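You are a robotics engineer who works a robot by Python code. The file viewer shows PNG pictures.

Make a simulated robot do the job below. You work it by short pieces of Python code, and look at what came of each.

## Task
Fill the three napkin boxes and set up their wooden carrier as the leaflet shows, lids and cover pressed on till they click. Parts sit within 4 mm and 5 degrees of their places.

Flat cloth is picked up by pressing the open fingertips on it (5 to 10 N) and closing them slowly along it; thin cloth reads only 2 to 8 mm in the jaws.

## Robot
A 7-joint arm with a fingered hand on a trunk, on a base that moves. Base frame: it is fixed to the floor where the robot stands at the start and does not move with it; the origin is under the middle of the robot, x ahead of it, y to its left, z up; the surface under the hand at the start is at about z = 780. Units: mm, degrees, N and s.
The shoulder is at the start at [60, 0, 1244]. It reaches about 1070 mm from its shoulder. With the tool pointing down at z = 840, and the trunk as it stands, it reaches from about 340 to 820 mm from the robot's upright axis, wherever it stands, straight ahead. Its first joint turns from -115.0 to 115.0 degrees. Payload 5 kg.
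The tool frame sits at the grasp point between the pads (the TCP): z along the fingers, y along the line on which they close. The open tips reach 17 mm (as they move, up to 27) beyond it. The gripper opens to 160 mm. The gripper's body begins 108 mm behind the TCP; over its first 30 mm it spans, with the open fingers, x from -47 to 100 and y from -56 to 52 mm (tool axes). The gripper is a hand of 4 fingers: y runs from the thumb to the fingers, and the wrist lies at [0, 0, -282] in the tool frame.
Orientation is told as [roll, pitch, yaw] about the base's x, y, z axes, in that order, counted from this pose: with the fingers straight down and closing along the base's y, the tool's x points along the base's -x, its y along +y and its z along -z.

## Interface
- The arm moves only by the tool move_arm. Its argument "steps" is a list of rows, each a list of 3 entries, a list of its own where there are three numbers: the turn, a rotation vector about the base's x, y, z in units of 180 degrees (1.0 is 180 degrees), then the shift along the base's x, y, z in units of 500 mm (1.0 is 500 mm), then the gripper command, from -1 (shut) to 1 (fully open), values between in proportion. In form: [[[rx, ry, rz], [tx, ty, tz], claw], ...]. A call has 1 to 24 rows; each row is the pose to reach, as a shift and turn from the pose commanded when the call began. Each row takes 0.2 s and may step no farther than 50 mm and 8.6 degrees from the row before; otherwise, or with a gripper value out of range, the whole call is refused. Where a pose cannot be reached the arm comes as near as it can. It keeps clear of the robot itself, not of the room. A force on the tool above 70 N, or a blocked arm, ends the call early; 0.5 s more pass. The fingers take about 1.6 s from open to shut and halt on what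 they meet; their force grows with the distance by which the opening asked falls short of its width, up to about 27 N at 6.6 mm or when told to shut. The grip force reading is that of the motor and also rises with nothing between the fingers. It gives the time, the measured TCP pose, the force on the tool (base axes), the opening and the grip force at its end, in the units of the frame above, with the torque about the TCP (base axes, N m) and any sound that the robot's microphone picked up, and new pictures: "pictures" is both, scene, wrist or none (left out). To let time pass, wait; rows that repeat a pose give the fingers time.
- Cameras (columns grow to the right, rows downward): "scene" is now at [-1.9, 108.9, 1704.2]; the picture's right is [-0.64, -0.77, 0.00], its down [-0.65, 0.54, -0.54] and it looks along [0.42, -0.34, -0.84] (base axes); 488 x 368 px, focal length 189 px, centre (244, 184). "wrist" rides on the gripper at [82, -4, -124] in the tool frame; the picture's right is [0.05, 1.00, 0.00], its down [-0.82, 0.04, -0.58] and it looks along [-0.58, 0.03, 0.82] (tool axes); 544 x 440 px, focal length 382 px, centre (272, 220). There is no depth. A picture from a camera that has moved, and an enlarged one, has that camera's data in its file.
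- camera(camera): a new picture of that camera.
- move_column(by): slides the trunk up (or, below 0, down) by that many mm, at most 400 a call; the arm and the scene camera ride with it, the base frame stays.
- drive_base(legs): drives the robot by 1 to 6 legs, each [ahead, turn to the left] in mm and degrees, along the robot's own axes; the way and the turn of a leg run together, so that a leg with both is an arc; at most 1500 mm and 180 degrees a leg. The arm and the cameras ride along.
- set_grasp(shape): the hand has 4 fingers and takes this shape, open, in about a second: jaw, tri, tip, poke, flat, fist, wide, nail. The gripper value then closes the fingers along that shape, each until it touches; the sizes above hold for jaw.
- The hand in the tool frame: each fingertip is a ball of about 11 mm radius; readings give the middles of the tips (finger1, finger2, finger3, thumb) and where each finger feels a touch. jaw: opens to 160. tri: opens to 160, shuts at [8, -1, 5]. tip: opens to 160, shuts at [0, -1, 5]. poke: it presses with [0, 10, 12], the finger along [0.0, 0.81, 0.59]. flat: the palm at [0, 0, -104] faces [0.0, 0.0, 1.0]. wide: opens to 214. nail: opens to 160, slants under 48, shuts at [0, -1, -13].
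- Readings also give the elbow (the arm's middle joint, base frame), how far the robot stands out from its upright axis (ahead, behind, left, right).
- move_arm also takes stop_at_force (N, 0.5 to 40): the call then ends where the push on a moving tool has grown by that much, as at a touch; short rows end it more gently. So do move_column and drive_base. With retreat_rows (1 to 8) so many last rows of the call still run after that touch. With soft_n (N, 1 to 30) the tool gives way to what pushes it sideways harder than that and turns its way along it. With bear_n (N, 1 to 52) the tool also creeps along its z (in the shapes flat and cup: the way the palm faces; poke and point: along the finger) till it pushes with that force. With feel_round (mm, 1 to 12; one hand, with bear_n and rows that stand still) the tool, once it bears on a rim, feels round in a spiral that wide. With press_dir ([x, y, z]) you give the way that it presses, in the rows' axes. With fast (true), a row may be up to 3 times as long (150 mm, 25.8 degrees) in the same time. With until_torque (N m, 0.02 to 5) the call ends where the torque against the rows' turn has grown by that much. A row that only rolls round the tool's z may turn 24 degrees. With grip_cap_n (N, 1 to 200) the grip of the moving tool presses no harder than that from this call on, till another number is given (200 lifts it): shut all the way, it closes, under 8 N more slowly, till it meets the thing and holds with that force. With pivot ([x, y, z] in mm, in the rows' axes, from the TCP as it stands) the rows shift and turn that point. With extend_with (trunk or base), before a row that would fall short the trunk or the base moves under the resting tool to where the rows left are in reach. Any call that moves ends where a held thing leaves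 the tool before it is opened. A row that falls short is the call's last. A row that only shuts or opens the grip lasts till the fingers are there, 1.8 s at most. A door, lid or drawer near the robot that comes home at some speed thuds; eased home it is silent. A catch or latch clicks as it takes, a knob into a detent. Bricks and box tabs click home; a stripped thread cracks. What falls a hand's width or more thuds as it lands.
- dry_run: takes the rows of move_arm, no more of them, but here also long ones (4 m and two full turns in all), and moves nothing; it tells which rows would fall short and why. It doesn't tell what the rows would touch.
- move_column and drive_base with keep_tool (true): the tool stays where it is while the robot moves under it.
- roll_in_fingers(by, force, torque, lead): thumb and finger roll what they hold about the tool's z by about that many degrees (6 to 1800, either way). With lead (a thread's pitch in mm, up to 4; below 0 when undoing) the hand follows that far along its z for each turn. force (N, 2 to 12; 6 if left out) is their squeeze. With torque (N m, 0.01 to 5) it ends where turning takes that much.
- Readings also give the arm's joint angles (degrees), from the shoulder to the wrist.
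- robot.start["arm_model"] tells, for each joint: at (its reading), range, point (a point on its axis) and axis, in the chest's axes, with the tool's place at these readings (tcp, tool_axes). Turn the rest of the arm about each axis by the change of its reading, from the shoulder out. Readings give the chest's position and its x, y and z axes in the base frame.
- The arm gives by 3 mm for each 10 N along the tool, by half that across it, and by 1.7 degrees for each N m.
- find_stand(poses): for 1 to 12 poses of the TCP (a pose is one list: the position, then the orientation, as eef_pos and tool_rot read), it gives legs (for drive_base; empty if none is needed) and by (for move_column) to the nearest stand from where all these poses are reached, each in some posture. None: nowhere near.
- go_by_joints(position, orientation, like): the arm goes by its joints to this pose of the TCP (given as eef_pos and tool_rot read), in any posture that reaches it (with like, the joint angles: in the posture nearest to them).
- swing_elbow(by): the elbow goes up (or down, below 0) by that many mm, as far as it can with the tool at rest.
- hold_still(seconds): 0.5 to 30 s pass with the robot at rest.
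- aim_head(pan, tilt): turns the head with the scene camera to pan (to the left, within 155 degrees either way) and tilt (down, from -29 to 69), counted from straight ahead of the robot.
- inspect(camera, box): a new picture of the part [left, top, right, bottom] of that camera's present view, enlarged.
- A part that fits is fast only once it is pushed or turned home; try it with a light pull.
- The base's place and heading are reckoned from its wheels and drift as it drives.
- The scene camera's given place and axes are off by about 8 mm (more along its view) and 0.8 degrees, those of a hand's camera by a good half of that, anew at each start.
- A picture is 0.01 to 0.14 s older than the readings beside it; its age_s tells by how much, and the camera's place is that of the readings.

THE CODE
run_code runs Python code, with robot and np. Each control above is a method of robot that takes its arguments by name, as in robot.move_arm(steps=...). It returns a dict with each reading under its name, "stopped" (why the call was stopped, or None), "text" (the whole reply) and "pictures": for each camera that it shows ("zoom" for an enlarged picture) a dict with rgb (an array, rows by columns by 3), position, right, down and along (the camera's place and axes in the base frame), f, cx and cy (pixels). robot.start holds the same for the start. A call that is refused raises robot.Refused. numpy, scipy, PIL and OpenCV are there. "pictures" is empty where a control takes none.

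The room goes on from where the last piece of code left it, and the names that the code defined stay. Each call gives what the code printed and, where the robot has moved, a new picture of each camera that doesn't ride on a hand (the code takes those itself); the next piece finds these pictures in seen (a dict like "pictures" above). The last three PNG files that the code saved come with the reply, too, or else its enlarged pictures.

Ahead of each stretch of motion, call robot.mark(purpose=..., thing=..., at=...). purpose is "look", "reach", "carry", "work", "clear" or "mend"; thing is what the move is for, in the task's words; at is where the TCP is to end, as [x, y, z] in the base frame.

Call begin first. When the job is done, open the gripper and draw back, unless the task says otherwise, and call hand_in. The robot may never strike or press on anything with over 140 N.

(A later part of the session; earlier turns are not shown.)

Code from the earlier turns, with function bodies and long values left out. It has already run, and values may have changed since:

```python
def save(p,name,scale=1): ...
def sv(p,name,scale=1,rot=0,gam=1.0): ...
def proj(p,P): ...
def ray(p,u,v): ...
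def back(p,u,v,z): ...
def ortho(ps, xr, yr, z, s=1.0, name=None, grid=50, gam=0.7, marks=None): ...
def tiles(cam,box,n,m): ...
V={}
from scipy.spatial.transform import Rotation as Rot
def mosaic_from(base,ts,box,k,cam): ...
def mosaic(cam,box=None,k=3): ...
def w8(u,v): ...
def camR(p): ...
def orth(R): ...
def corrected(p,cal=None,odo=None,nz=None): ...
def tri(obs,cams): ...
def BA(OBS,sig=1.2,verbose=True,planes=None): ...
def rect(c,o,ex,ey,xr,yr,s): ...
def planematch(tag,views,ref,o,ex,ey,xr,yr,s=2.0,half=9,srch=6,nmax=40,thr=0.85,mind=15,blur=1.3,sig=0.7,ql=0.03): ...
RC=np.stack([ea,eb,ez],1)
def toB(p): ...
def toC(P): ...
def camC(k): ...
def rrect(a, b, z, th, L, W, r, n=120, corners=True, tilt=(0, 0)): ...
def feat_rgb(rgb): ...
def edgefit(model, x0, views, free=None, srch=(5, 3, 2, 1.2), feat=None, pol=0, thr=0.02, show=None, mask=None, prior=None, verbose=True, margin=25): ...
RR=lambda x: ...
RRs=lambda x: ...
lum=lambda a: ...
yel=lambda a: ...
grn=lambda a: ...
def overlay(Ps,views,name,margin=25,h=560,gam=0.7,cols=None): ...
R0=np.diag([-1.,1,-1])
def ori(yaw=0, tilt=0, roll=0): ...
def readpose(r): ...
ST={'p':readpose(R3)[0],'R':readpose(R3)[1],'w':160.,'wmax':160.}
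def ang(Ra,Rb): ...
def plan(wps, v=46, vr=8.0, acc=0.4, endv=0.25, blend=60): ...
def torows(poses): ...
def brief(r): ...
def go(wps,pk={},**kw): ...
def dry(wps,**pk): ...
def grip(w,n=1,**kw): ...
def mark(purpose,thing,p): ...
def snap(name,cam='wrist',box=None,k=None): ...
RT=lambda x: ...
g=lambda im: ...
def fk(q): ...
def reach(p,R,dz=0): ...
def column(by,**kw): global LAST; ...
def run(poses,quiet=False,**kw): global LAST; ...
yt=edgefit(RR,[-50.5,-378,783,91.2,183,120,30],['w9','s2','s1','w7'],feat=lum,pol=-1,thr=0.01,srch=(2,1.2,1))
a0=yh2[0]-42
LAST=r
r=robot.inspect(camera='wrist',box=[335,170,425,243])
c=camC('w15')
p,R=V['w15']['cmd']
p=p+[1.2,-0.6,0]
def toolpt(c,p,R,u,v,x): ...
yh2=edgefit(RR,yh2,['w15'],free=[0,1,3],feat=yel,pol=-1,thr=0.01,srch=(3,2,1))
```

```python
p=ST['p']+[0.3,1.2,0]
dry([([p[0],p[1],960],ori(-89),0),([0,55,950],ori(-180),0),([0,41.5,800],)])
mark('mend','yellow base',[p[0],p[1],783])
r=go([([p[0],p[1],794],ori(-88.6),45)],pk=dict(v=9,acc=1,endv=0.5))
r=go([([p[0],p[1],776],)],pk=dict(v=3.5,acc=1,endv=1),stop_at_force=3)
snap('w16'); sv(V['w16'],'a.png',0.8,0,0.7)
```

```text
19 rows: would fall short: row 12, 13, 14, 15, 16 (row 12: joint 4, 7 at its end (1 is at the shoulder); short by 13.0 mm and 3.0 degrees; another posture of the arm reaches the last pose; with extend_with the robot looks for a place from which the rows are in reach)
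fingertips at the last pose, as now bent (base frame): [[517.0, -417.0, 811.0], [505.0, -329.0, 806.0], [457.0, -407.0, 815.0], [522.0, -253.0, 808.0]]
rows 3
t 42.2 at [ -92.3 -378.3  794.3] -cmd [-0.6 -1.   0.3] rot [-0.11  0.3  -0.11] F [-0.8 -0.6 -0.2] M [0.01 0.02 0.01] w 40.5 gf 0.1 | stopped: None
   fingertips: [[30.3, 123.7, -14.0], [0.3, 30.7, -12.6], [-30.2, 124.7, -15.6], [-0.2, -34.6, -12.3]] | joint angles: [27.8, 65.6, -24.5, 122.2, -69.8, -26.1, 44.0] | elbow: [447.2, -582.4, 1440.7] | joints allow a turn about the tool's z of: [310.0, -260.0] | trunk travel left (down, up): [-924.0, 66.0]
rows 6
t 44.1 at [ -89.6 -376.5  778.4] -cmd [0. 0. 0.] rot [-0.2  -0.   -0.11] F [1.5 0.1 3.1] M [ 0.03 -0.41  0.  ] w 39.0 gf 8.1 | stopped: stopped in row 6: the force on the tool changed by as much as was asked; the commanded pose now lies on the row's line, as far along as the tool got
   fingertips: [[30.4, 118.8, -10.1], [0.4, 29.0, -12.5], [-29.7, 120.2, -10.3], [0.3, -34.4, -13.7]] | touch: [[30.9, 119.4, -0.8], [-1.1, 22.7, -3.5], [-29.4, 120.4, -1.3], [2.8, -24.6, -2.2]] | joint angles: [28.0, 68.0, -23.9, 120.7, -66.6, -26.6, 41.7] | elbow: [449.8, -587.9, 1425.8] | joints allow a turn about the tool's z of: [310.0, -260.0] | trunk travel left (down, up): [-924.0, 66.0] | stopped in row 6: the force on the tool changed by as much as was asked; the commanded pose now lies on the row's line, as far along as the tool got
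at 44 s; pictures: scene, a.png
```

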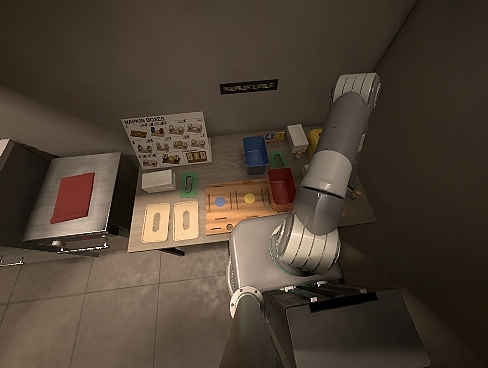

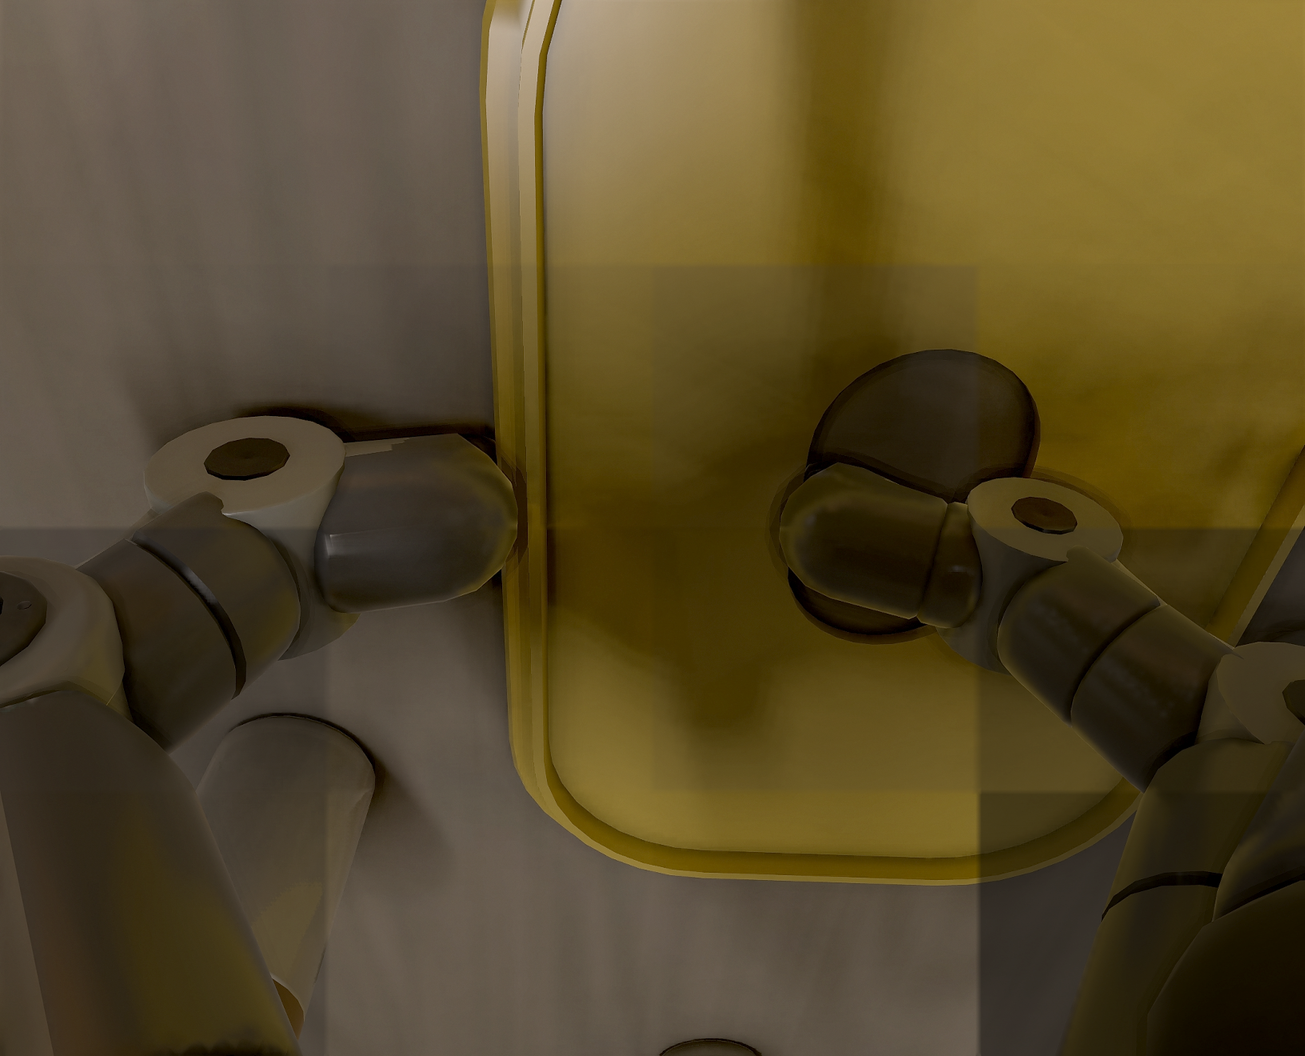

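```python
r=run([(ST['p'],ST['R'],0)]*2,grip_cap_n=8,bear_n=6)
snap('w17'); sv(V['w17'],'a.png',0.7,0,0.7)
```

```text
t 45.0 at [ -88.3 -377.6  779.6] -cmd [0. 0. 0.] rot [0. 0. 0.] F [1.8 0.5 4.6] M [-0.01 -0.62  0.07] w 37.7 gf 7.9 | stopped: None
   mean force: [1.74, 0.06, 5.21] | fingertips: [[29.6, 112.5, -7.4], [0.4, 29.0, -12.5], [-29.2, 113.9, -5.1], [0.0, -34.6, -13.4]] | touch: [[29.7, 110.2, -0.4], [-0.8, 23.4, -0.5], [-29.9, 111.8, 0.6], [2.9, -26.1, -1.2]] | joint angles: [28.3, 67.9, -24.2, 121.0, -64.4, -28.0, 39.8] | elbow: [448.7, -589.0, 1426.4] | joints allow a turn about the tool's z of: [310.0, -260.0] | trunk travel left (down, up): [-924.0, 66.0]
at 45 s; pictures: scene, a.png
```

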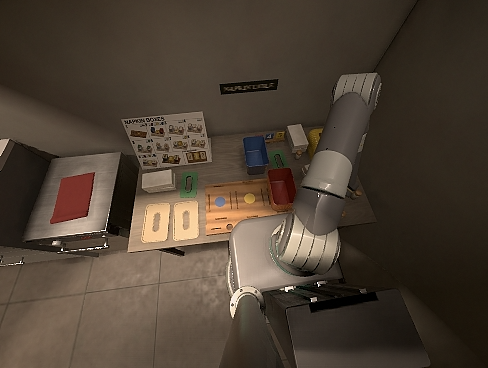

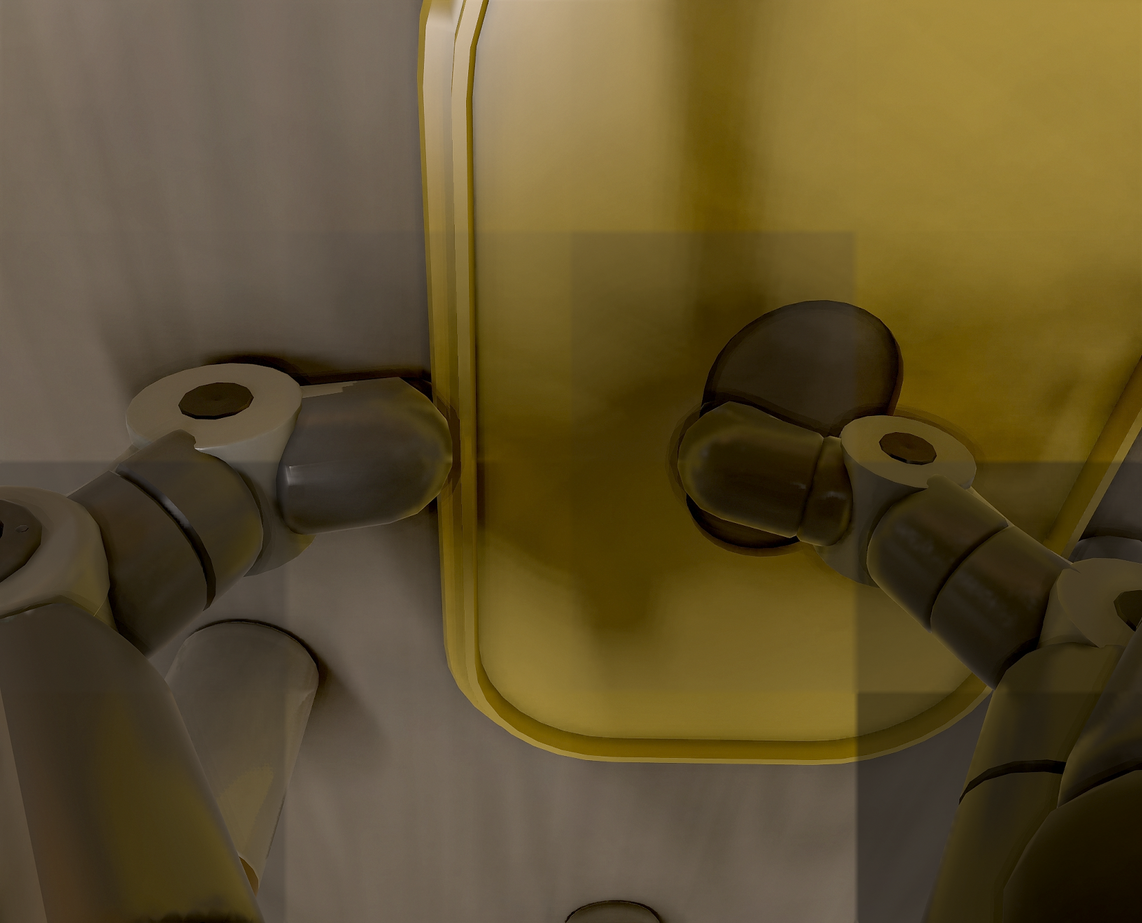

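```python
p=ST['p'].copy(); ST['R']=ori(-88.6)
mark('carry','yellow base',[0,41.5,792])
r=run([(p+[0,0,d],ST['R'],0) for d in (2,6,13,21)],grip_cap_n=8)
snap('w18'); sv(V['w18'],'a.png',0.7,0,0.7)
```

```text
t 46.3 at [ -89.1 -379.3  792.6] -cmd [0. 0. 0.] rot [0. 0. 0.] F [-1.   0.7  6.6] M [ 0.04 -0.8   0.02] w 24.5 gf 7.9 | stopped: stopped in row 4: the held thing left the tool; the commanded pose is now the measured one
   fingertips: [[30.3, 106.5, -1.0], [-0.2, 17.3, -15.0], [-30.3, 106.6, -0.8], [-0.1, -27.5, -14.3]] | touch: [[29.5, 105.5, 7.1], -, [-30.0, 106.2, 7.7], [-1.1, -20.0, -1.5]] | joint angles: [28.6, 66.0, -24.4, 122.4, -65.1, -28.0, 39.6] | elbow: [446.5, -589.6, 1441.2] | joints allow a turn about the tool's z of: [310.0, -260.0] | trunk travel left (down, up): [-924.0, 66.0] | stopped in row 4: the held thing left the tool; the commanded pose is now the measured one
at 47 s; pictures: scene, a.png
```

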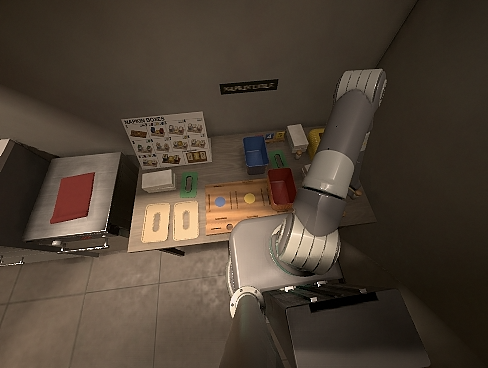

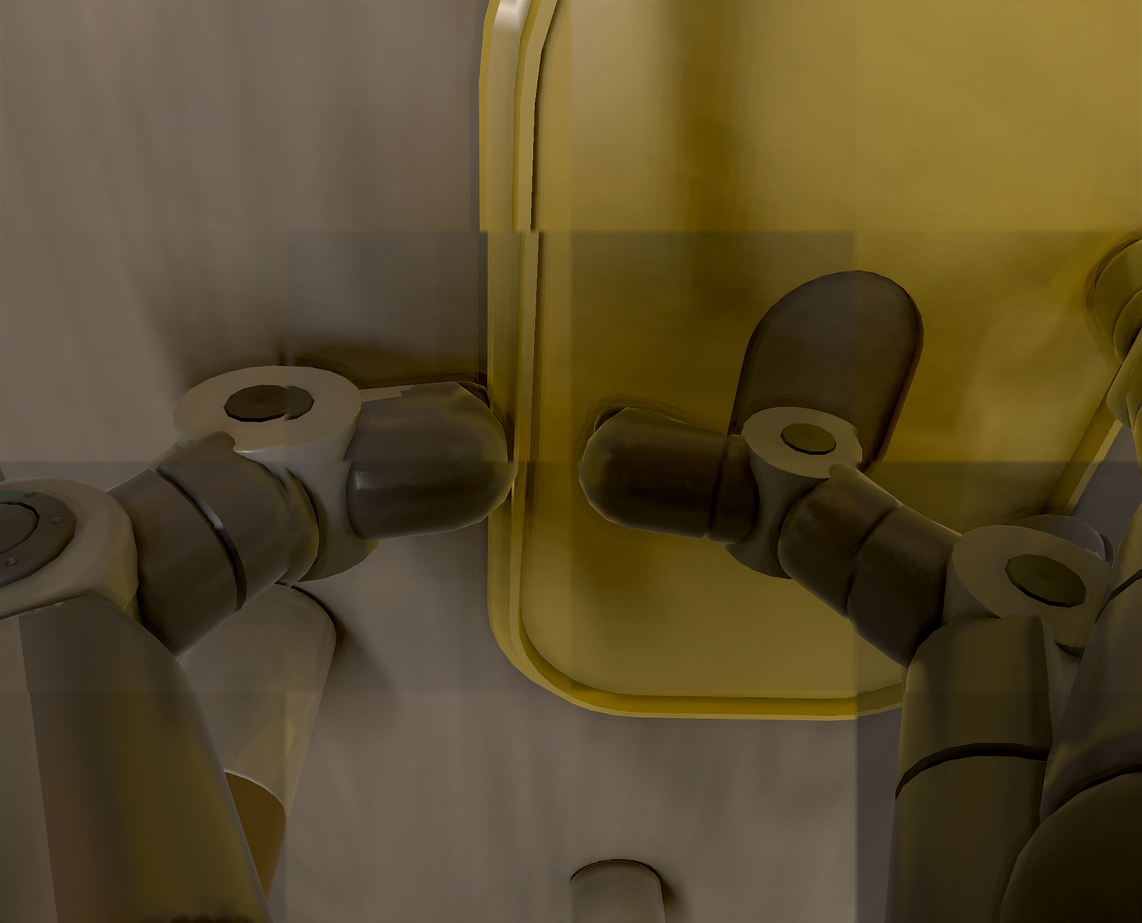

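```python
snap('w19'); sv(V['w19'],'a.png',0.7,0,0.7)
snap('s19','scene',[240,120,400,260]); sv(V['s19'],'b.png',1.2,0,0.7)
x=edgefit(RT,np.r_[-44,-378,794,91.3,yt[4:],0,4],['w19'],free=[0,1,2,3,7,8],feat=lum,pol=-1,thr=0.01,srch=(5,3,2,1),show='c.png')
```

```text
[ -39.81 -383.7   789.61   92.08  184.68  120.03   34.34   -1.13   -1.58] {'w19': (52, 0.25)}
at 47 s; pictures: a.png, b.png, c.png
```

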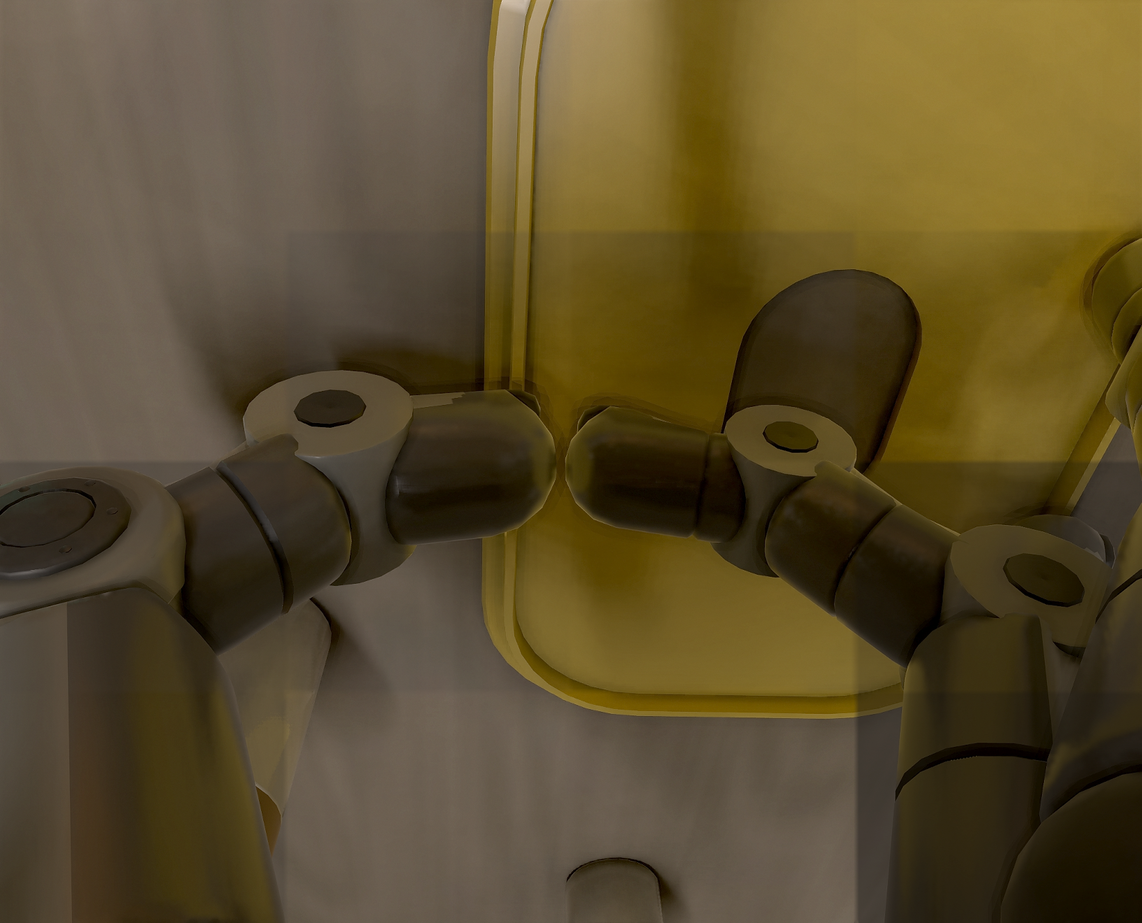

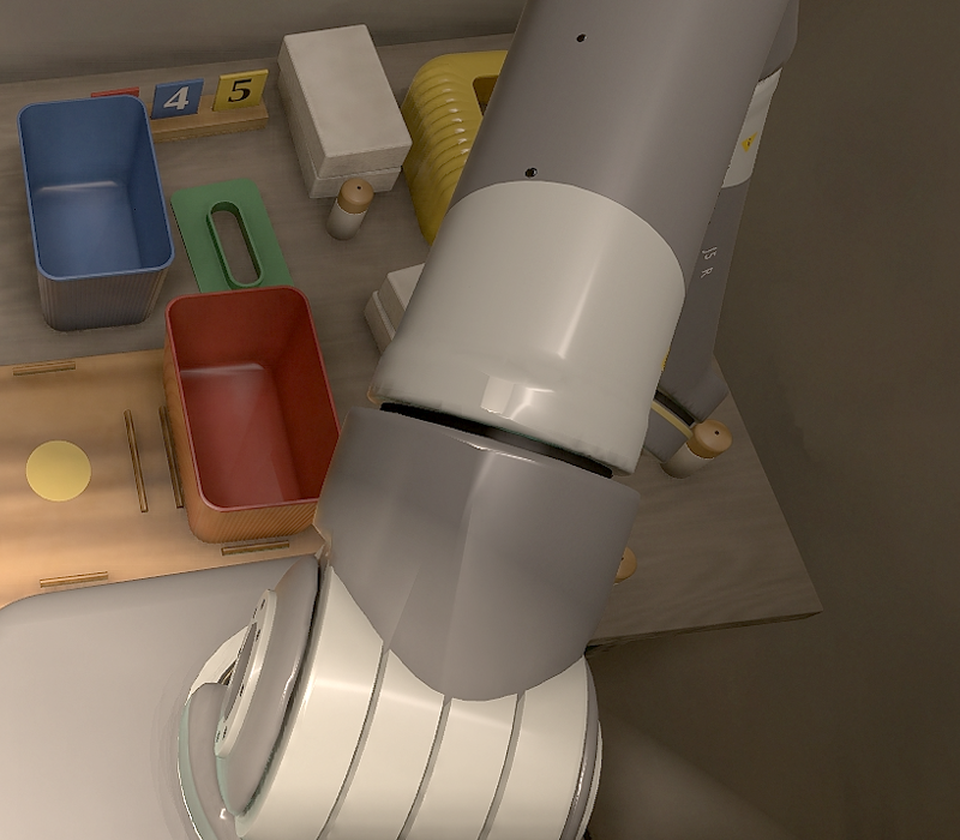

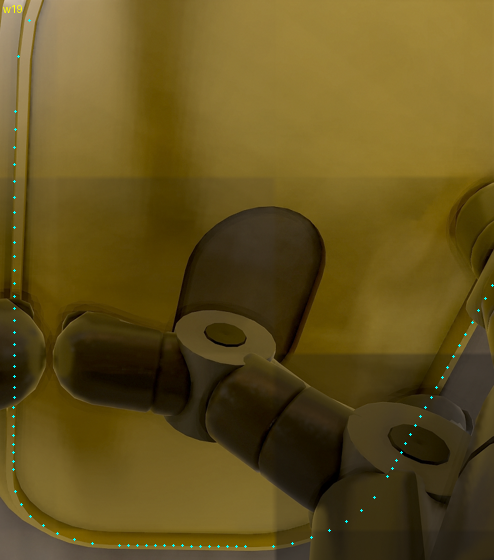

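```python
p=ST['p'].copy(); ST['R']=readpose(LAST)[1]; ST['w']=0
mark('mend','yellow base',[p[0]-18,p[1],800])
r=go([(p+[-18,0,0],ori(-88.6),0)],pk=dict(v=6,acc=0.6,endv=0.6),grip_cap_n=8)
r=go([(ST['p']+[0,0,10],ori(-88.6,0,2),50)],pk=dict(v=4,acc=1,endv=1),grip_cap_n=8)
r=grip(50)
snap('w20'); sv(V['w20'],'a.png',0.7,0,0.7)
```

```text
rows 4
t 48.6 at [-108.4 -377.7  791.4] -cmd [-1.3  1.6 -1.2] rot [ 0.11 -0.4  -0.11] F [1.2 0.2 8.3] M [ 0.15 -0.74  0.  ] w 0.1 gf 7.3 | stopped: None
   fingertips: [[29.9, 101.1, 0.8], [0.2, 7.3, -13.3], [-29.8, 104.3, 0.1], [0.2, -12.5, -15.2]] | touch: [[29.5, 100.9, 10.6], -, [-30.4, 103.5, 9.4], -] | joint angles: [29.2, 66.4, -25.0, 123.3, -65.2, -28.2, 38.7] | elbow: [443.1, -589.8, 1437.4] | joints allow a turn about the tool's z of: [310.0, -260.0] | trunk travel left (down, up): [-924.0, 66.0]
rows 3
t 49.7 at [-110.1 -377.7  799.4] -cmd [-2.9  1.6 -3.2] rot [ 0.08  1.1  -0.21] F [ 0.3  0.7 -0.1] M [0.02 0.01 0.  ] w 50.7 gf 0.0 | stopped: None
   fingertips: [[29.9, 124.2, -15.1], [-0.5, 33.6, -10.4], [-30.3, 124.8, -14.9], [-1.0, -35.3, -12.7]] | joint angles: [29.3, 65.2, -25.4, 124.5, -65.0, -28.6, 38.1] | elbow: [440.2, -592.1, 1445.9] | joints allow a turn about the tool's z of: [310.0, -260.0] | trunk travel left (down, up): [-924.0, 66.0]
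t 49.9 at [-110.1 -377.7  799.3] -cmd [-2.9  1.6 -3.3] rot [ 0.07  1.3  -0.21] F [ 0.5 -0.1 -0.9] M [ 0.   -0.02  0.02] w 50.0 gf 0.1 | stopped: None
   mean force: [0.2, -0.02, 0.08] | fingertips: [[30.7, 124.9, -14.9], [-0.1, 35.4, -10.3], [-30.3, 124.8, -14.9], [-0.2, -38.3, -11.6]] | joint angles: [29.3, 65.2, -25.4, 124.5, -65.1, -28.6, 38.1] | elbow: [440.2, -592.1, 1445.9] | joints allow a turn about the tool's z of: [310.0, -260.0] | trunk travel left (down, up): [-924.0, 66.0]
at 50 s; pictures: scene, a.png
```

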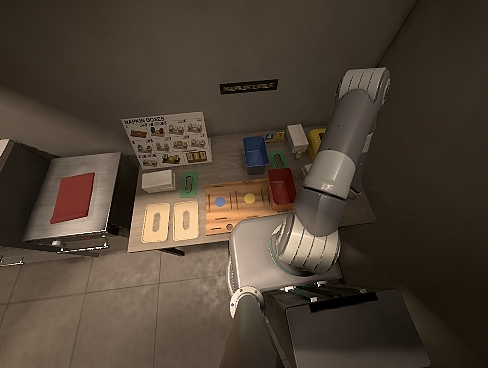

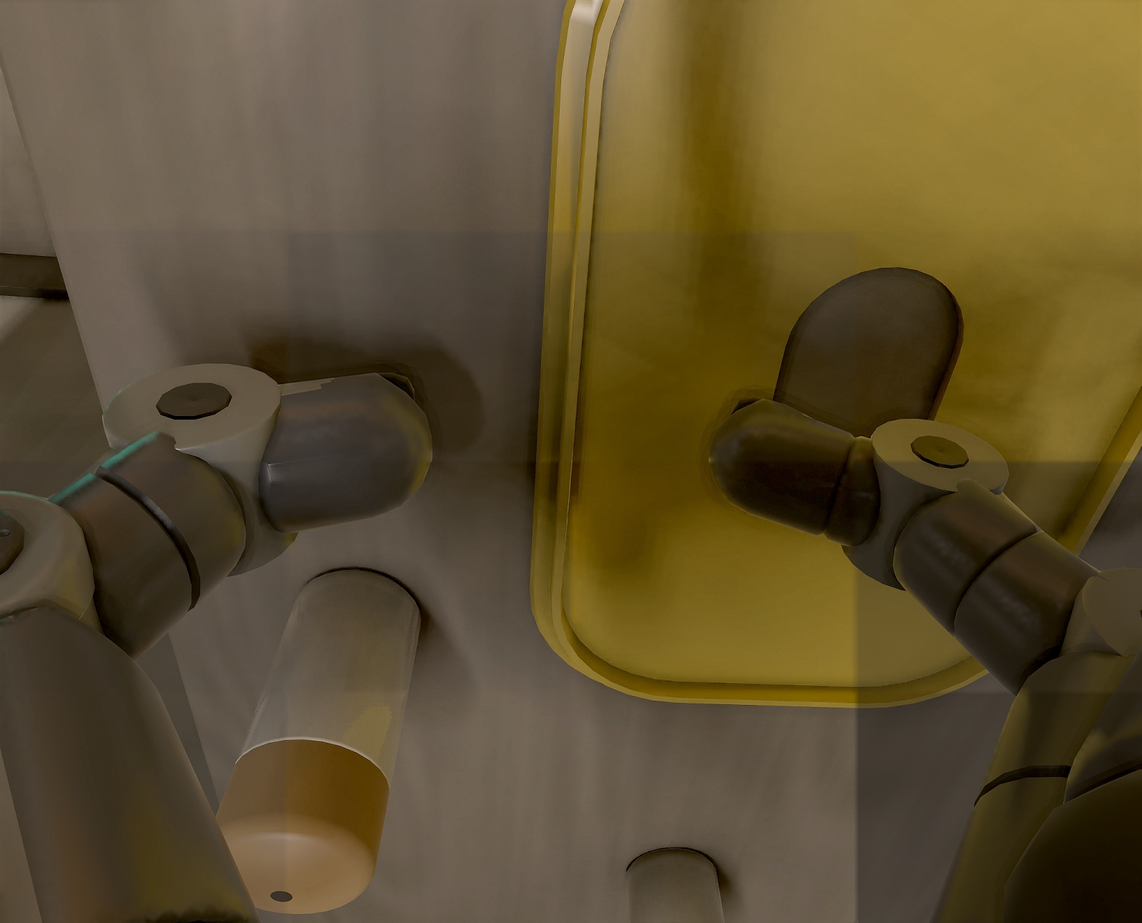

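```python
def mount():
    ts=[];Rs=[]
    for k,c in V.items():
        if c['cam']=='wrist' and 'read' in c and k not in('w14','w18','w19'):
            p,R=readpose(c['read']); ts.append((toC(c['position'])-p)@R); Rs.append(R.T@RC.T@orth(camR(c)))
    ts=np.array(ts); return ts.mean(0),Rot.from_matrix(np.array(Rs)).mean().as_matrix(),ts.std(0),np.degrees((Rot.from_matrix(np.array(Rs))*Rot.from_matrix(np.array(Rs)).mean().inv()).as_rotvec()).std(0)
MT,MR,s1_,s2_=mount(); print(MT,s1_,s2_)
def campose(c):
    R=RC.T@orth(camR(c))@MR.T; return toC(c['position'])-R@MT,R
def sync(c):
    p1_,R1=campose(c); p2_,R2=readpose(LAST)
    ST['p']=(p1_+p2_)/2; ST['R']=Rot.from_matrix(np.array([R1,R2])).mean().as_matrix()
    e=Rot.from_matrix(ST['R']@R0).as_euler('xyz',degrees=True); print('sync',p1_,p2_,'roll,tilt,yaw',e*[1,-1,1])
sync(V['w20'])
x=edgefit(RT,np.r_[-52,-380,789,90,yt[4:],0,0],['w20'],free=[0,1,3],feat=lum,pol=-1,thr=0.01,srch=(6,4,2,1))
yh2=edgefit(RR,[x[0],x[1],783.8,x[3],56.9,35.5,17.7],['w20'],free=[0,1,3],feat=yel,pol=-1,thr=0.01,srch=(4,3,2,1))
overlay([RT(x)[0],RR(yh2)[0]],['w20'],'a.png',h=800)
for wp in ([([-95,-378,960],ori(-90),0),([15,-165,955],ori(-115)),([10,80,945],ori(-150)),([0,60,860],ori(-180)),([0,41.5,795],)],
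           [([-95,-378,960],ori(-90),0),([15,-165,955],ori(-120)),([10,70,945],ori(-180)),([0,41.5,795],)]):
    dry(wp)
```

```text
[  80.84   -4.33 -125.  ] [0.92 1.25 0.93] [0.08 0.09 0.06]
sync [-107.67 -376.77  799.47] [-110.05 -377.72  799.3 ] roll,tilt,yaw [  0.72  -0.12 -88.81]
[ -46.72 -380.37  789.     90.79  184.68  120.03   34.34    0.      0.  ] {'w20': (67, 0.24)}
[ -47.4  -378.29  783.8    88.76   56.9    35.5    17.7 ] {'w20': (96, 1.49)}
21 rows: would fall short: row 13, 14, 15, 16, 17, 18, 19, 20 (row 13: joint 7 at its end (1 is at the shoulder); short by 18.0 mm and 3.0 degrees; another posture of the arm reaches the last pose; with extend_with the robot looks for a place from which the rows are in reach)
fingertips at the last pose, as now bent (base frame): [[515.0, -421.0, 810.0], [505.0, -327.0, 805.0], [456.0, -408.0, 810.0], [520.0, -255.0, 807.0]]
21 rows: would fall short: row 13, 14, 15, 16, 17, 18, 19 (row 13: joint 7 at its end (1 is at the shoulder); short by 23.0 mm and 6.0 degrees; another posture of the arm reaches the last pose; with extend_with the robot looks for a place from which the rows are in reach)
fingertips at the last pose, as now bent (base frame): [[515.0, -421.0, 810.0], [505.0, -327.0, 805.0], [456.0, -408.0, 810.0], [520.0, -255.0, 807.0]]
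at 50 s; pictures: scene, a.png
```

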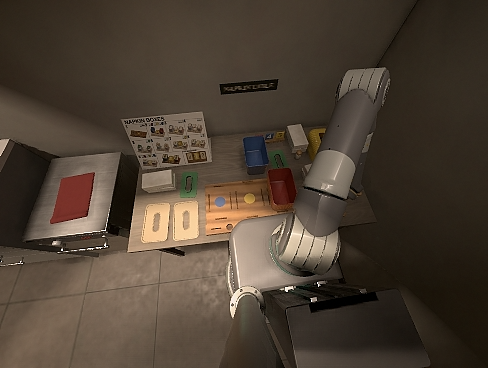

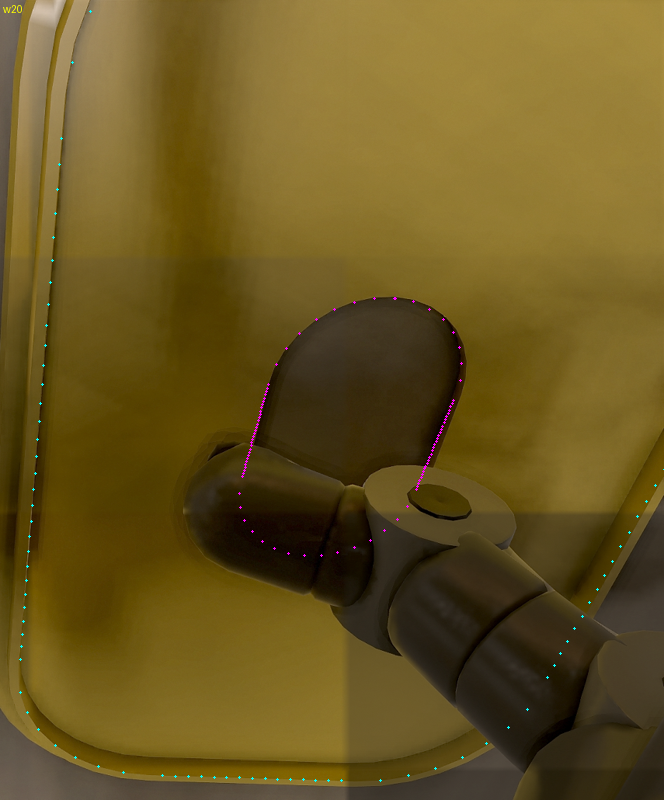

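```python
for yaw,z,b in [(-120,900,60),(-130,860,60),(-140,840,55),(-150,830,50)]:
    wp=[([-95,-378,960],ori(-90),0),([15,-165,955],ori(-105)),([10,70,945],ori(-115)),([0,b,z],ori(yaw),0,20),([0,45,812],ori(-180),0,5),([0,41.5,795],)]
    dry(wp)
```

```text
24 rows: every row is in reach
fingertips at the last pose, as now bent (base frame): [[515.0, -421.0, 810.0], [505.0, -327.0, 805.0], [456.0, -408.0, 810.0], [520.0, -255.0, 807.0]]
24 rows: every row is in reach
fingertips at the last pose, as now bent (base frame): [[515.0, -421.0, 810.0], [505.0, -327.0, 805.0], [456.0, -408.0, 810.0], [520.0, -255.0, 807.0]]
24 rows: every row is in reach
fingertips at the last pose, as now bent (base frame): [[515.0, -421.0, 810.0], [505.0, -327.0, 805.0], [456.0, -408.0, 810.0], [520.0, -255.0, 807.0]]
24 rows: would fall short: row 16 (row 16: joint 7 at its end (1 is at the shoulder); short by 16.0 mm and 5.0 degrees; another posture of the arm reaches the last pose; with extend_with the robot looks for a place from which the rows are in reach)
fingertips at the last pose, as now bent (base frame): [[515.0, -421.0, 810.0], [505.0, -327.0, 805.0], [456.0, -408.0, 810.0], [520.0, -255.0, 807.0]]
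at 50 s; pictures: scene
```

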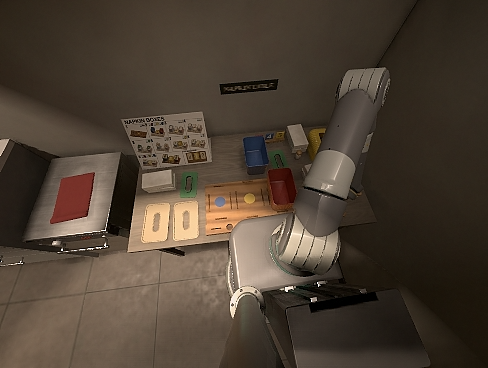

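```python
R=ori(-89.2,0,2.2); a0,b0=-89.0,-379.0
mark('mend','yellow base',[a0,b0,779.5])
r=go([([a0,b0,797],R,50,5),([a0,b0,781.5],)],pk=dict(v=9,acc=0.7,endv=0.3))
snap('w21'); sv(V['w21'],'a.png',0.7,0,0.7)
```

```text
rows 5
t 51.4 at [ -89.9 -377.6  781.7] -cmd [-0.9  1.4  0.2] rot [-0.    0.2  -0.11] F [ 0.1 -0.5  2.1] M [ 0.01  0.07 -0.02] w 49.7 gf 0.0 | stopped: None
   fingertips: [[30.7, 124.9, -14.9], [-0.1, 35.4, -10.3], [-30.3, 124.8, -14.9], [-0.2, -38.3, -11.6]] | touch: [-, -, -, [-0.1, -31.0, 1.3]] | joint angles: [29.0, 67.6, -24.1, 121.5, -62.8, -29.0, 38.7] | elbow: [444.2, -591.7, 1427.6] | joints allow a turn about the tool's z of: [310.0, -260.0] | trunk travel left (down, up): [-924.0, 66.0]
at 51 s; pictures: scene, a.png
```

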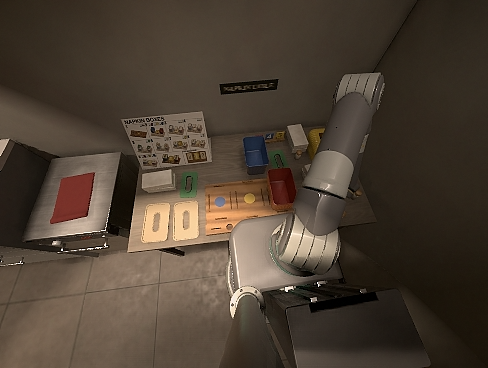

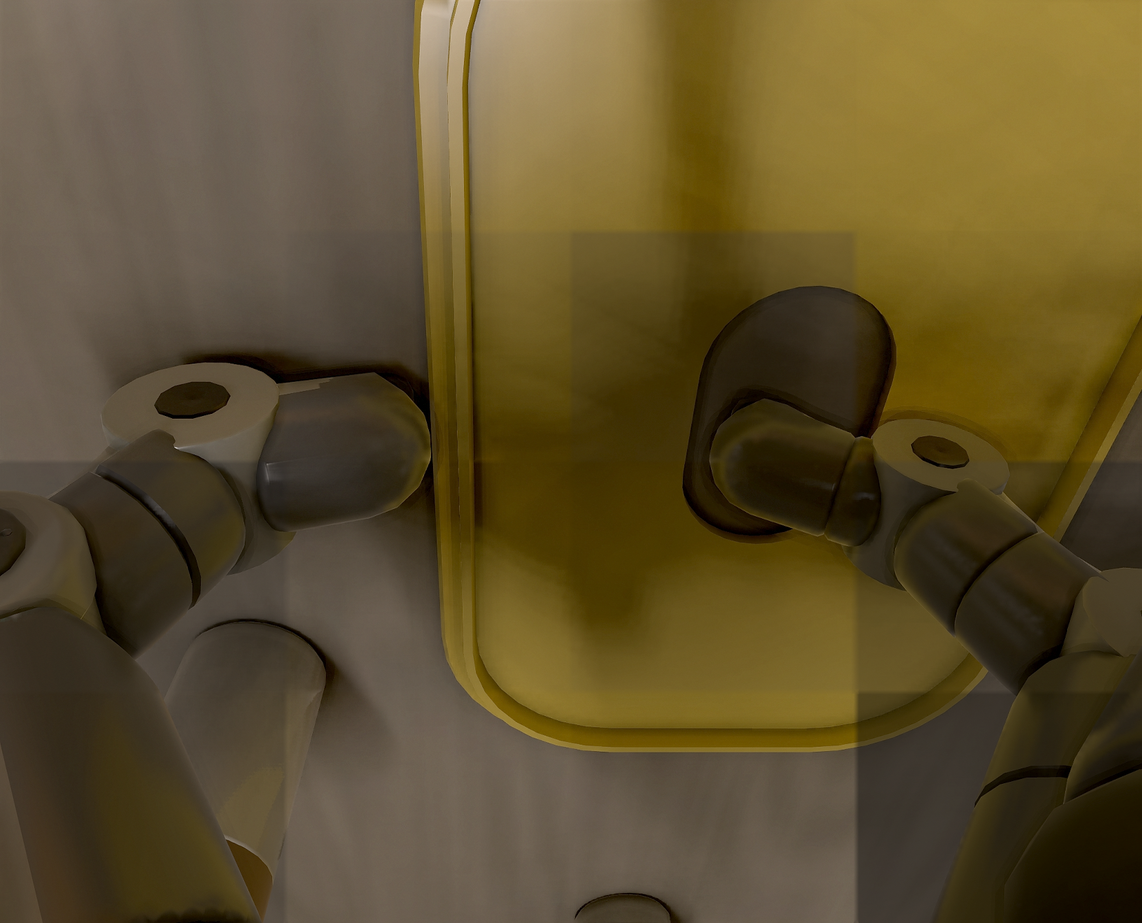

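```python
R=ori(-89.2,0,1.0)
r=run([([a0,b0,780.3],R,0),([a0,b0,779.2],R,0),([a0,b0,779.2],R,0),([a0,b0,779.2],R,0)],grip_cap_n=7)
snap('w22'); sv(V['w22'],'a.png',0.7,0,0.7)
```

```text
t 52.6 at [ -88.4 -378.6  779.3] -cmd [0.6 0.4 0.1] rot [-0.5  -0.01 -0.11] F [-0.5  0.6  1.6] M [0.02 0.   0.01] w 38.1 gf 6.6 | stopped: None
   mean force: [-0.38, 0.17, 1.87] | fingertips: [[30.1, 117.1, -8.8], [-0.6, 29.7, -11.6], [-29.6, 117.7, -8.9], [-0.1, -33.2, -14.5]] | touch: [-, [0.6, 24.2, -1.6], -, [-0.7, -24.2, -1.3]] | joint angles: [28.4, 67.7, -23.9, 121.1, -64.1, -27.4, 39.9] | elbow: [449.6, -589.2, 1427.1] | joints allow a turn about the tool's z of: [310.0, -260.0] | trunk travel left (down, up): [-924.0, 66.0]
at 53 s; pictures: scene, a.png
```

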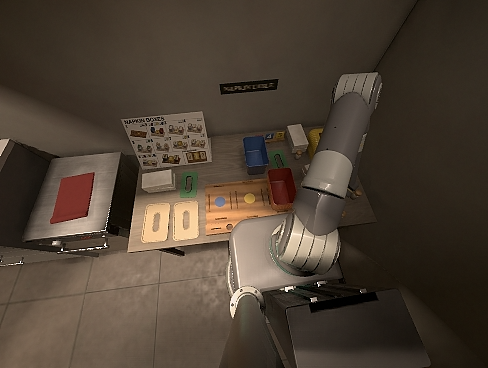

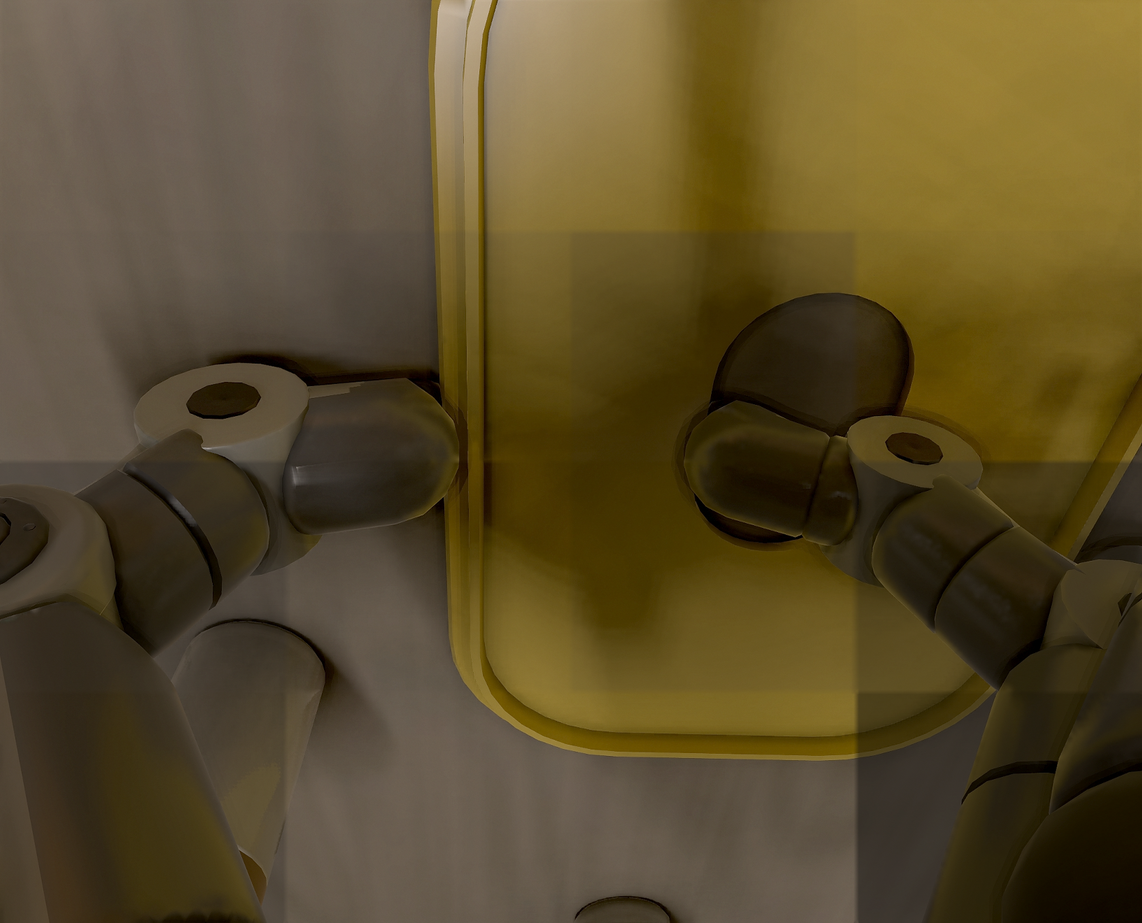

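```python
mark('carry','yellow base',[0,41.5,795])
r=run([([a0,b0,z],R,0) for z in (780.5,783,786)],grip_cap_n=7)
snap('w23'); sv(V['w23'],'a.png',0.7,0,0.7)
```

```text
Traceback (most recent call last):
  File "code47", line 3, in <module>
    r=run([([a0,b0,z],R,0) for z in (780.5,783,786)],grip_cap_n=7)
  File "code27", line 8, in run
    r=robot.move_arm(steps=torows(poses),**kw)
                           ~~~~~~^^^^^^^
  File "code17", line 43, in torows
    rows.append([rv.tolist(),(RC@(p-ST['p'])/500).tolist(),float(np.clip(2*w/ST['wmax']-1,-1,1))])
                                  ~^~~~~~~~
TypeError: unsupported operand type(s) for -: 'list' and 'list'
at 53 s; pictures: none, as the robot has not moved
```

```python
ST['p']=np.array(ST['p'],float)
_run=run
def run(poses,**kw): return _run([(np.array(p,float),R_,w) for p,R_,w in poses],**kw)
r=run([([a0,b0,z],R,0) for z in (780.5,783,786)],grip_cap_n=7)
snap('w23'); sv(V['w23'],'a.png',0.7,0,0.7)
```

```text
t 53.8 at [ -89.2 -380.3  786.7] -cmd [-0.2 -1.3  0.7] rot [-0.29 -0.6  -0.11] F [-0.5 -0.6  1.5] M [ 0.02 -0.15 -0.01] w 28.8 gf 6.9 | stopped: stopped in row 3: the held thing left the tool; the commanded pose is now the measured one
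   fingertips: [[30.3, 109.5, -4.2], [0.2, 20.6, -14.1], [-30.5, 109.7, -3.8], [0.5, -31.8, -12.4]] | touch: [[29.9, 102.8, 0.7], -, [-29.8, 103.3, 1.0], [0.6, -23.7, -0.1]] | joint angles: [28.6, 66.9, -24.2, 121.9, -63.7, -28.0, 39.2] | elbow: [448.6, -588.3, 1435.4] | joints allow a turn about the tool's z of: [300.0, -260.0] | trunk travel left (down, up): [-924.0, 66.0] | stopped in row 3: the held thing left the tool; the commanded pose is now the measured one
at 55 s; pictures: scene, a.png
```

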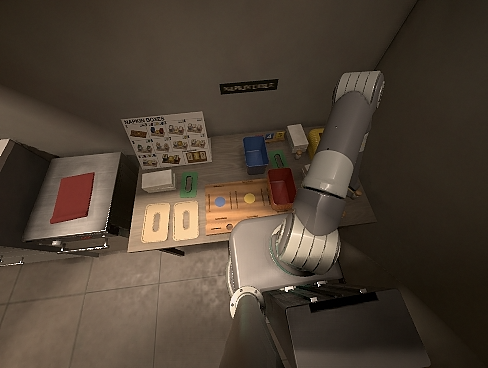

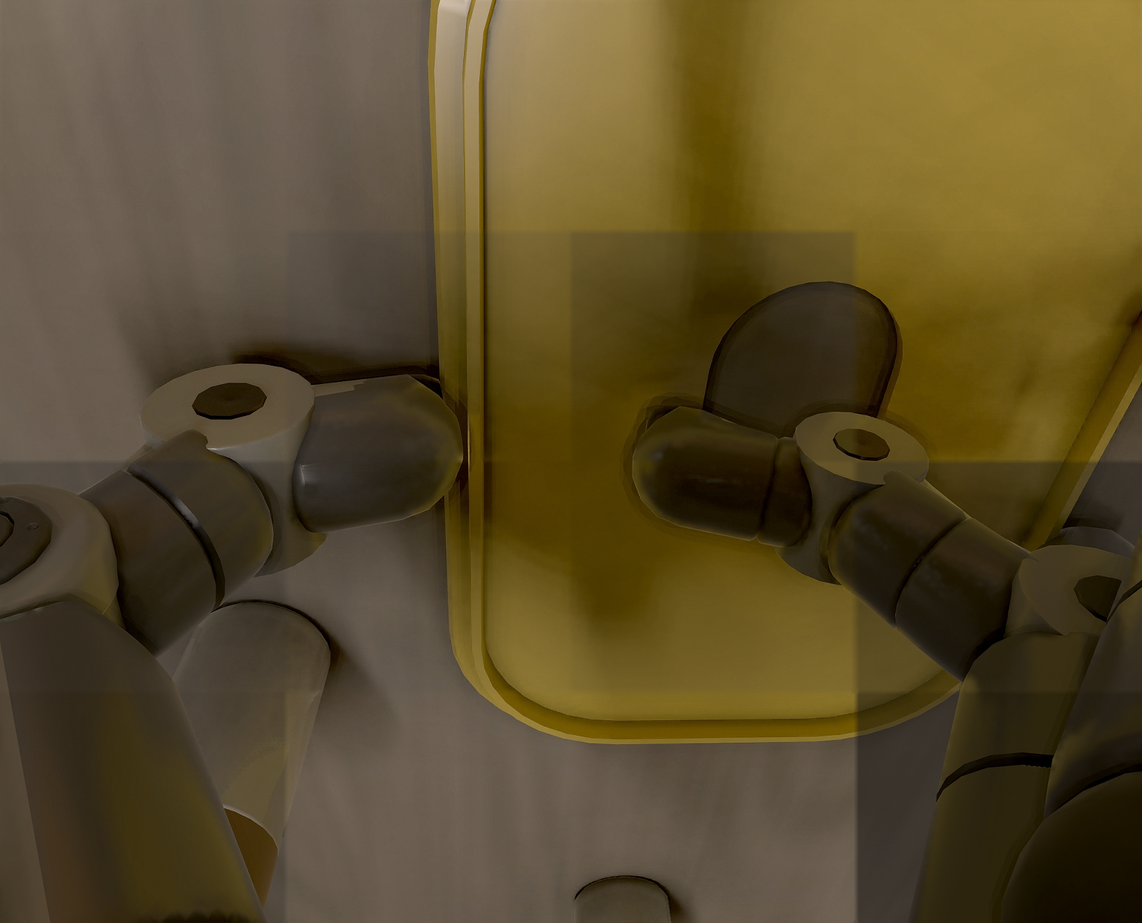

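```python
ST['R']=R; ST['p']=np.array([a0,b0,786.0]); ST['w']=0
mark('mend','yellow base',[a0,b0,800])
r=grip(52,grip_cap_n=200)
wp=[([a0,b0,795],None,52,5),([a0,b0-8,890],ori(-80),52,20),([a0,b0-12,892],ori(0),52),([a0,b0-4,888],ori(75),52,25)]
wp2=[([a0,b0,815],ori(91,0,1.5),52)]
dry(wp+wp2)
ps=plan(wp+wp2,vr=8.4); print(len(ps))
```

```text
t 56.1 at [ -89.1 -380.2  786.4] -cmd [-0.1 -1.2  0.4] rot [-0.49 -0.41 -0.11] F [ 0.2 -0.1 -0.2] M [ 0.01 -0.01 -0.01] w 51.1 gf 0.1 | stopped: None
   mean force: [-0.03, 0.24, 0.44] | fingertips: [[30.7, 125.0, -14.7], [0.5, 35.8, -8.8], [-29.5, 122.6, -12.2], [-0.2, -38.8, -11.2]] | joint angles: [28.6, 66.9, -24.1, 121.8, -64.1, -27.7, 39.6] | elbow: [448.6, -588.3, 1435.4] | joints allow a turn about the tool's z of: [300.0, -260.0] | trunk travel left (down, up): [-924.0, 66.0]
66 rows: every row is in reach
fingertips at the last pose, as now bent (base frame): [[208.0, -690.0, 833.0], [301.0, -678.0, 825.0], [223.0, -631.0, 831.0], [375.0, -693.0, 824.0]]
63
at 56 s; pictures: scene
```

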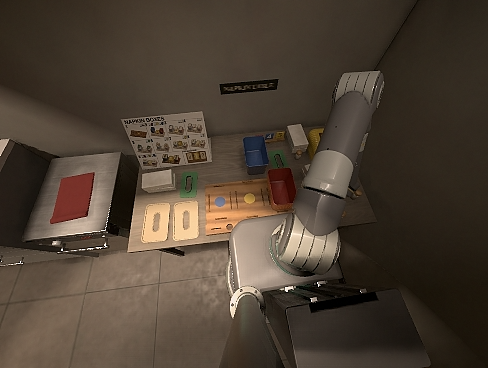

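```python
def eul(R,ref=0):
    e=Rot.from_matrix(R@R0).as_euler('xyz',degrees=True); y=e[2]+360*np.round((ref-e[2])/360)
    return np.array([y,-e[1],e[0]])
def plan(wps,v=46,vr=8.0,acc=0.4,endv=0.25,blend=60):
    P=[np.array(ST['p'],float)];Es=[eul(ST['R'])];Wd=[ST['w']];B=[0]
    for w in wps:
        P.append(np.array(w[0],float)); Es.append(Es[-1] if len(w)<2 or w[1] is None else eul(w[1],Es[-1][0])); Wd.append(Wd[-1] if len(w)<3 or w[2] is None else w[2]); B.append(w[3] if len(w)>3 else blend)
    X=np.array([np.r_[p,e,w] for p,e,w in zip(P,Es,Wd)])
    def ln(d): return np.maximum(np.linalg.norm(d[...,:3],axis=-1),np.linalg.norm(d[...,3:6],axis=-1)*v/vr)
    pts=[X[0]]
    def line(a,b):
        for t in np.linspace(0,1,40)[1:]: pts.append(a+(b-a)*t)
    cur=X[0]
    for i in range(1,len(X)):
        if i==len(X)-1 or B[i]<=0: line(cur,X[i]); cur=X[i]; continue
        l0=ln(X[i]-X[i-1]); l1=ln(X[i+1]-X[i])
        d0=min(B[i],l0*(0.5 if i>1 else 0.8)); d1=min(B[i],l1*(0.5 if i<len(X)-2 else 0.8))
        a=X[i]+(X[i-1]-X[i])*d0/max(l0,1e-6); b=X[i]+(X[i+1]-X[i])*d1/max(l1,1e-6)
        line(cur,a)
        for t in np.linspace(0,1,40)[1:]: pts.append((1-t)**2*a+2*t*(1-t)*X[i]+t*t*b)
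        cur=b
    pts=np.array(pts); s=np.r_[0,np.cumsum(ln(np.diff(pts,axis=0))+1e-9)]; L=s[-1]
    n=1
    while True:
        i=np.arange(n); prof=np.minimum(1,np.minimum(acc*(i+1),endv+acc*(n-1-i)))
        if prof.sum()*v>=L: break
        n+=1
    ss=np.cumsum(prof)/prof.sum()*L
    Y=np.stack([np.interp(ss,s,pts[:,j]) for j in range(7)],1); Y[-1]=X[-1]
    return [(y[:3],ori(*y[3:6]),y[6]) for y in Y]
top=np.array([a0,b0-10,890.])
ps=[([a0,b0,798],ori(-89,0,0.5),52),([a0,b0-3,830],ori(-85),52),([a0,b0-8,870],ori(-78),52),(top,ori(-70),52)]
ps+=[(top,ori(y),52) for y in np.linspace(-70,72,8)[1:]]
ps+=[([a0,b0-7,875],ori(80),52),([a0,b0-2,845],ori(87),52),([a0,b0,820],ori(90,0,1),52),([a0,b0,810],ori(90.5,0,1),52)]
ps=[(np.array(p,float),R_,w) for p,R_,w in ps]
print(robot.dry_run(steps=torows(ps))['text'])
mark('mend','yellow base',[a0,b0,810])
r=run(ps)
snap('w24'); sv(V['w24'],'a.png',0.7,0,0.7)
```

```text
every row is in reach
fingertips at the last pose, as now bent (base frame): [[208.0, -689.0, 827.0], [301.0, -678.0, 819.0], [223.0, -630.0, 825.0], [374.0, -693.0, 819.0]]
t 59.6 at [ -91.1 -380.5  808.8] -cmd [-2.1 -1.5 -1.2] rot [ 0.3   0.4  -0.01] F [-0.   0.1  0.3] M [ 0.    0.   -0.03] w 51.8 gf 0.0 | stopped: None
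   fingertips: [[30.7, 125.0, -14.7], [0.5, 35.8, -8.8], [-30.0, 125.1, -15.9], [-0.2, -38.8, -11.2]] | joint angles: [29.1, 62.7, -23.3, 122.4, -79.5, -23.2, -128.6] | elbow: [435.4, -586.7, 1461.6] | joints allow a turn about the tool's z of: [300.0, -90.0] | trunk travel left (down, up): [-924.0, 66.0]
at 60 s; pictures: scene, a.png
```

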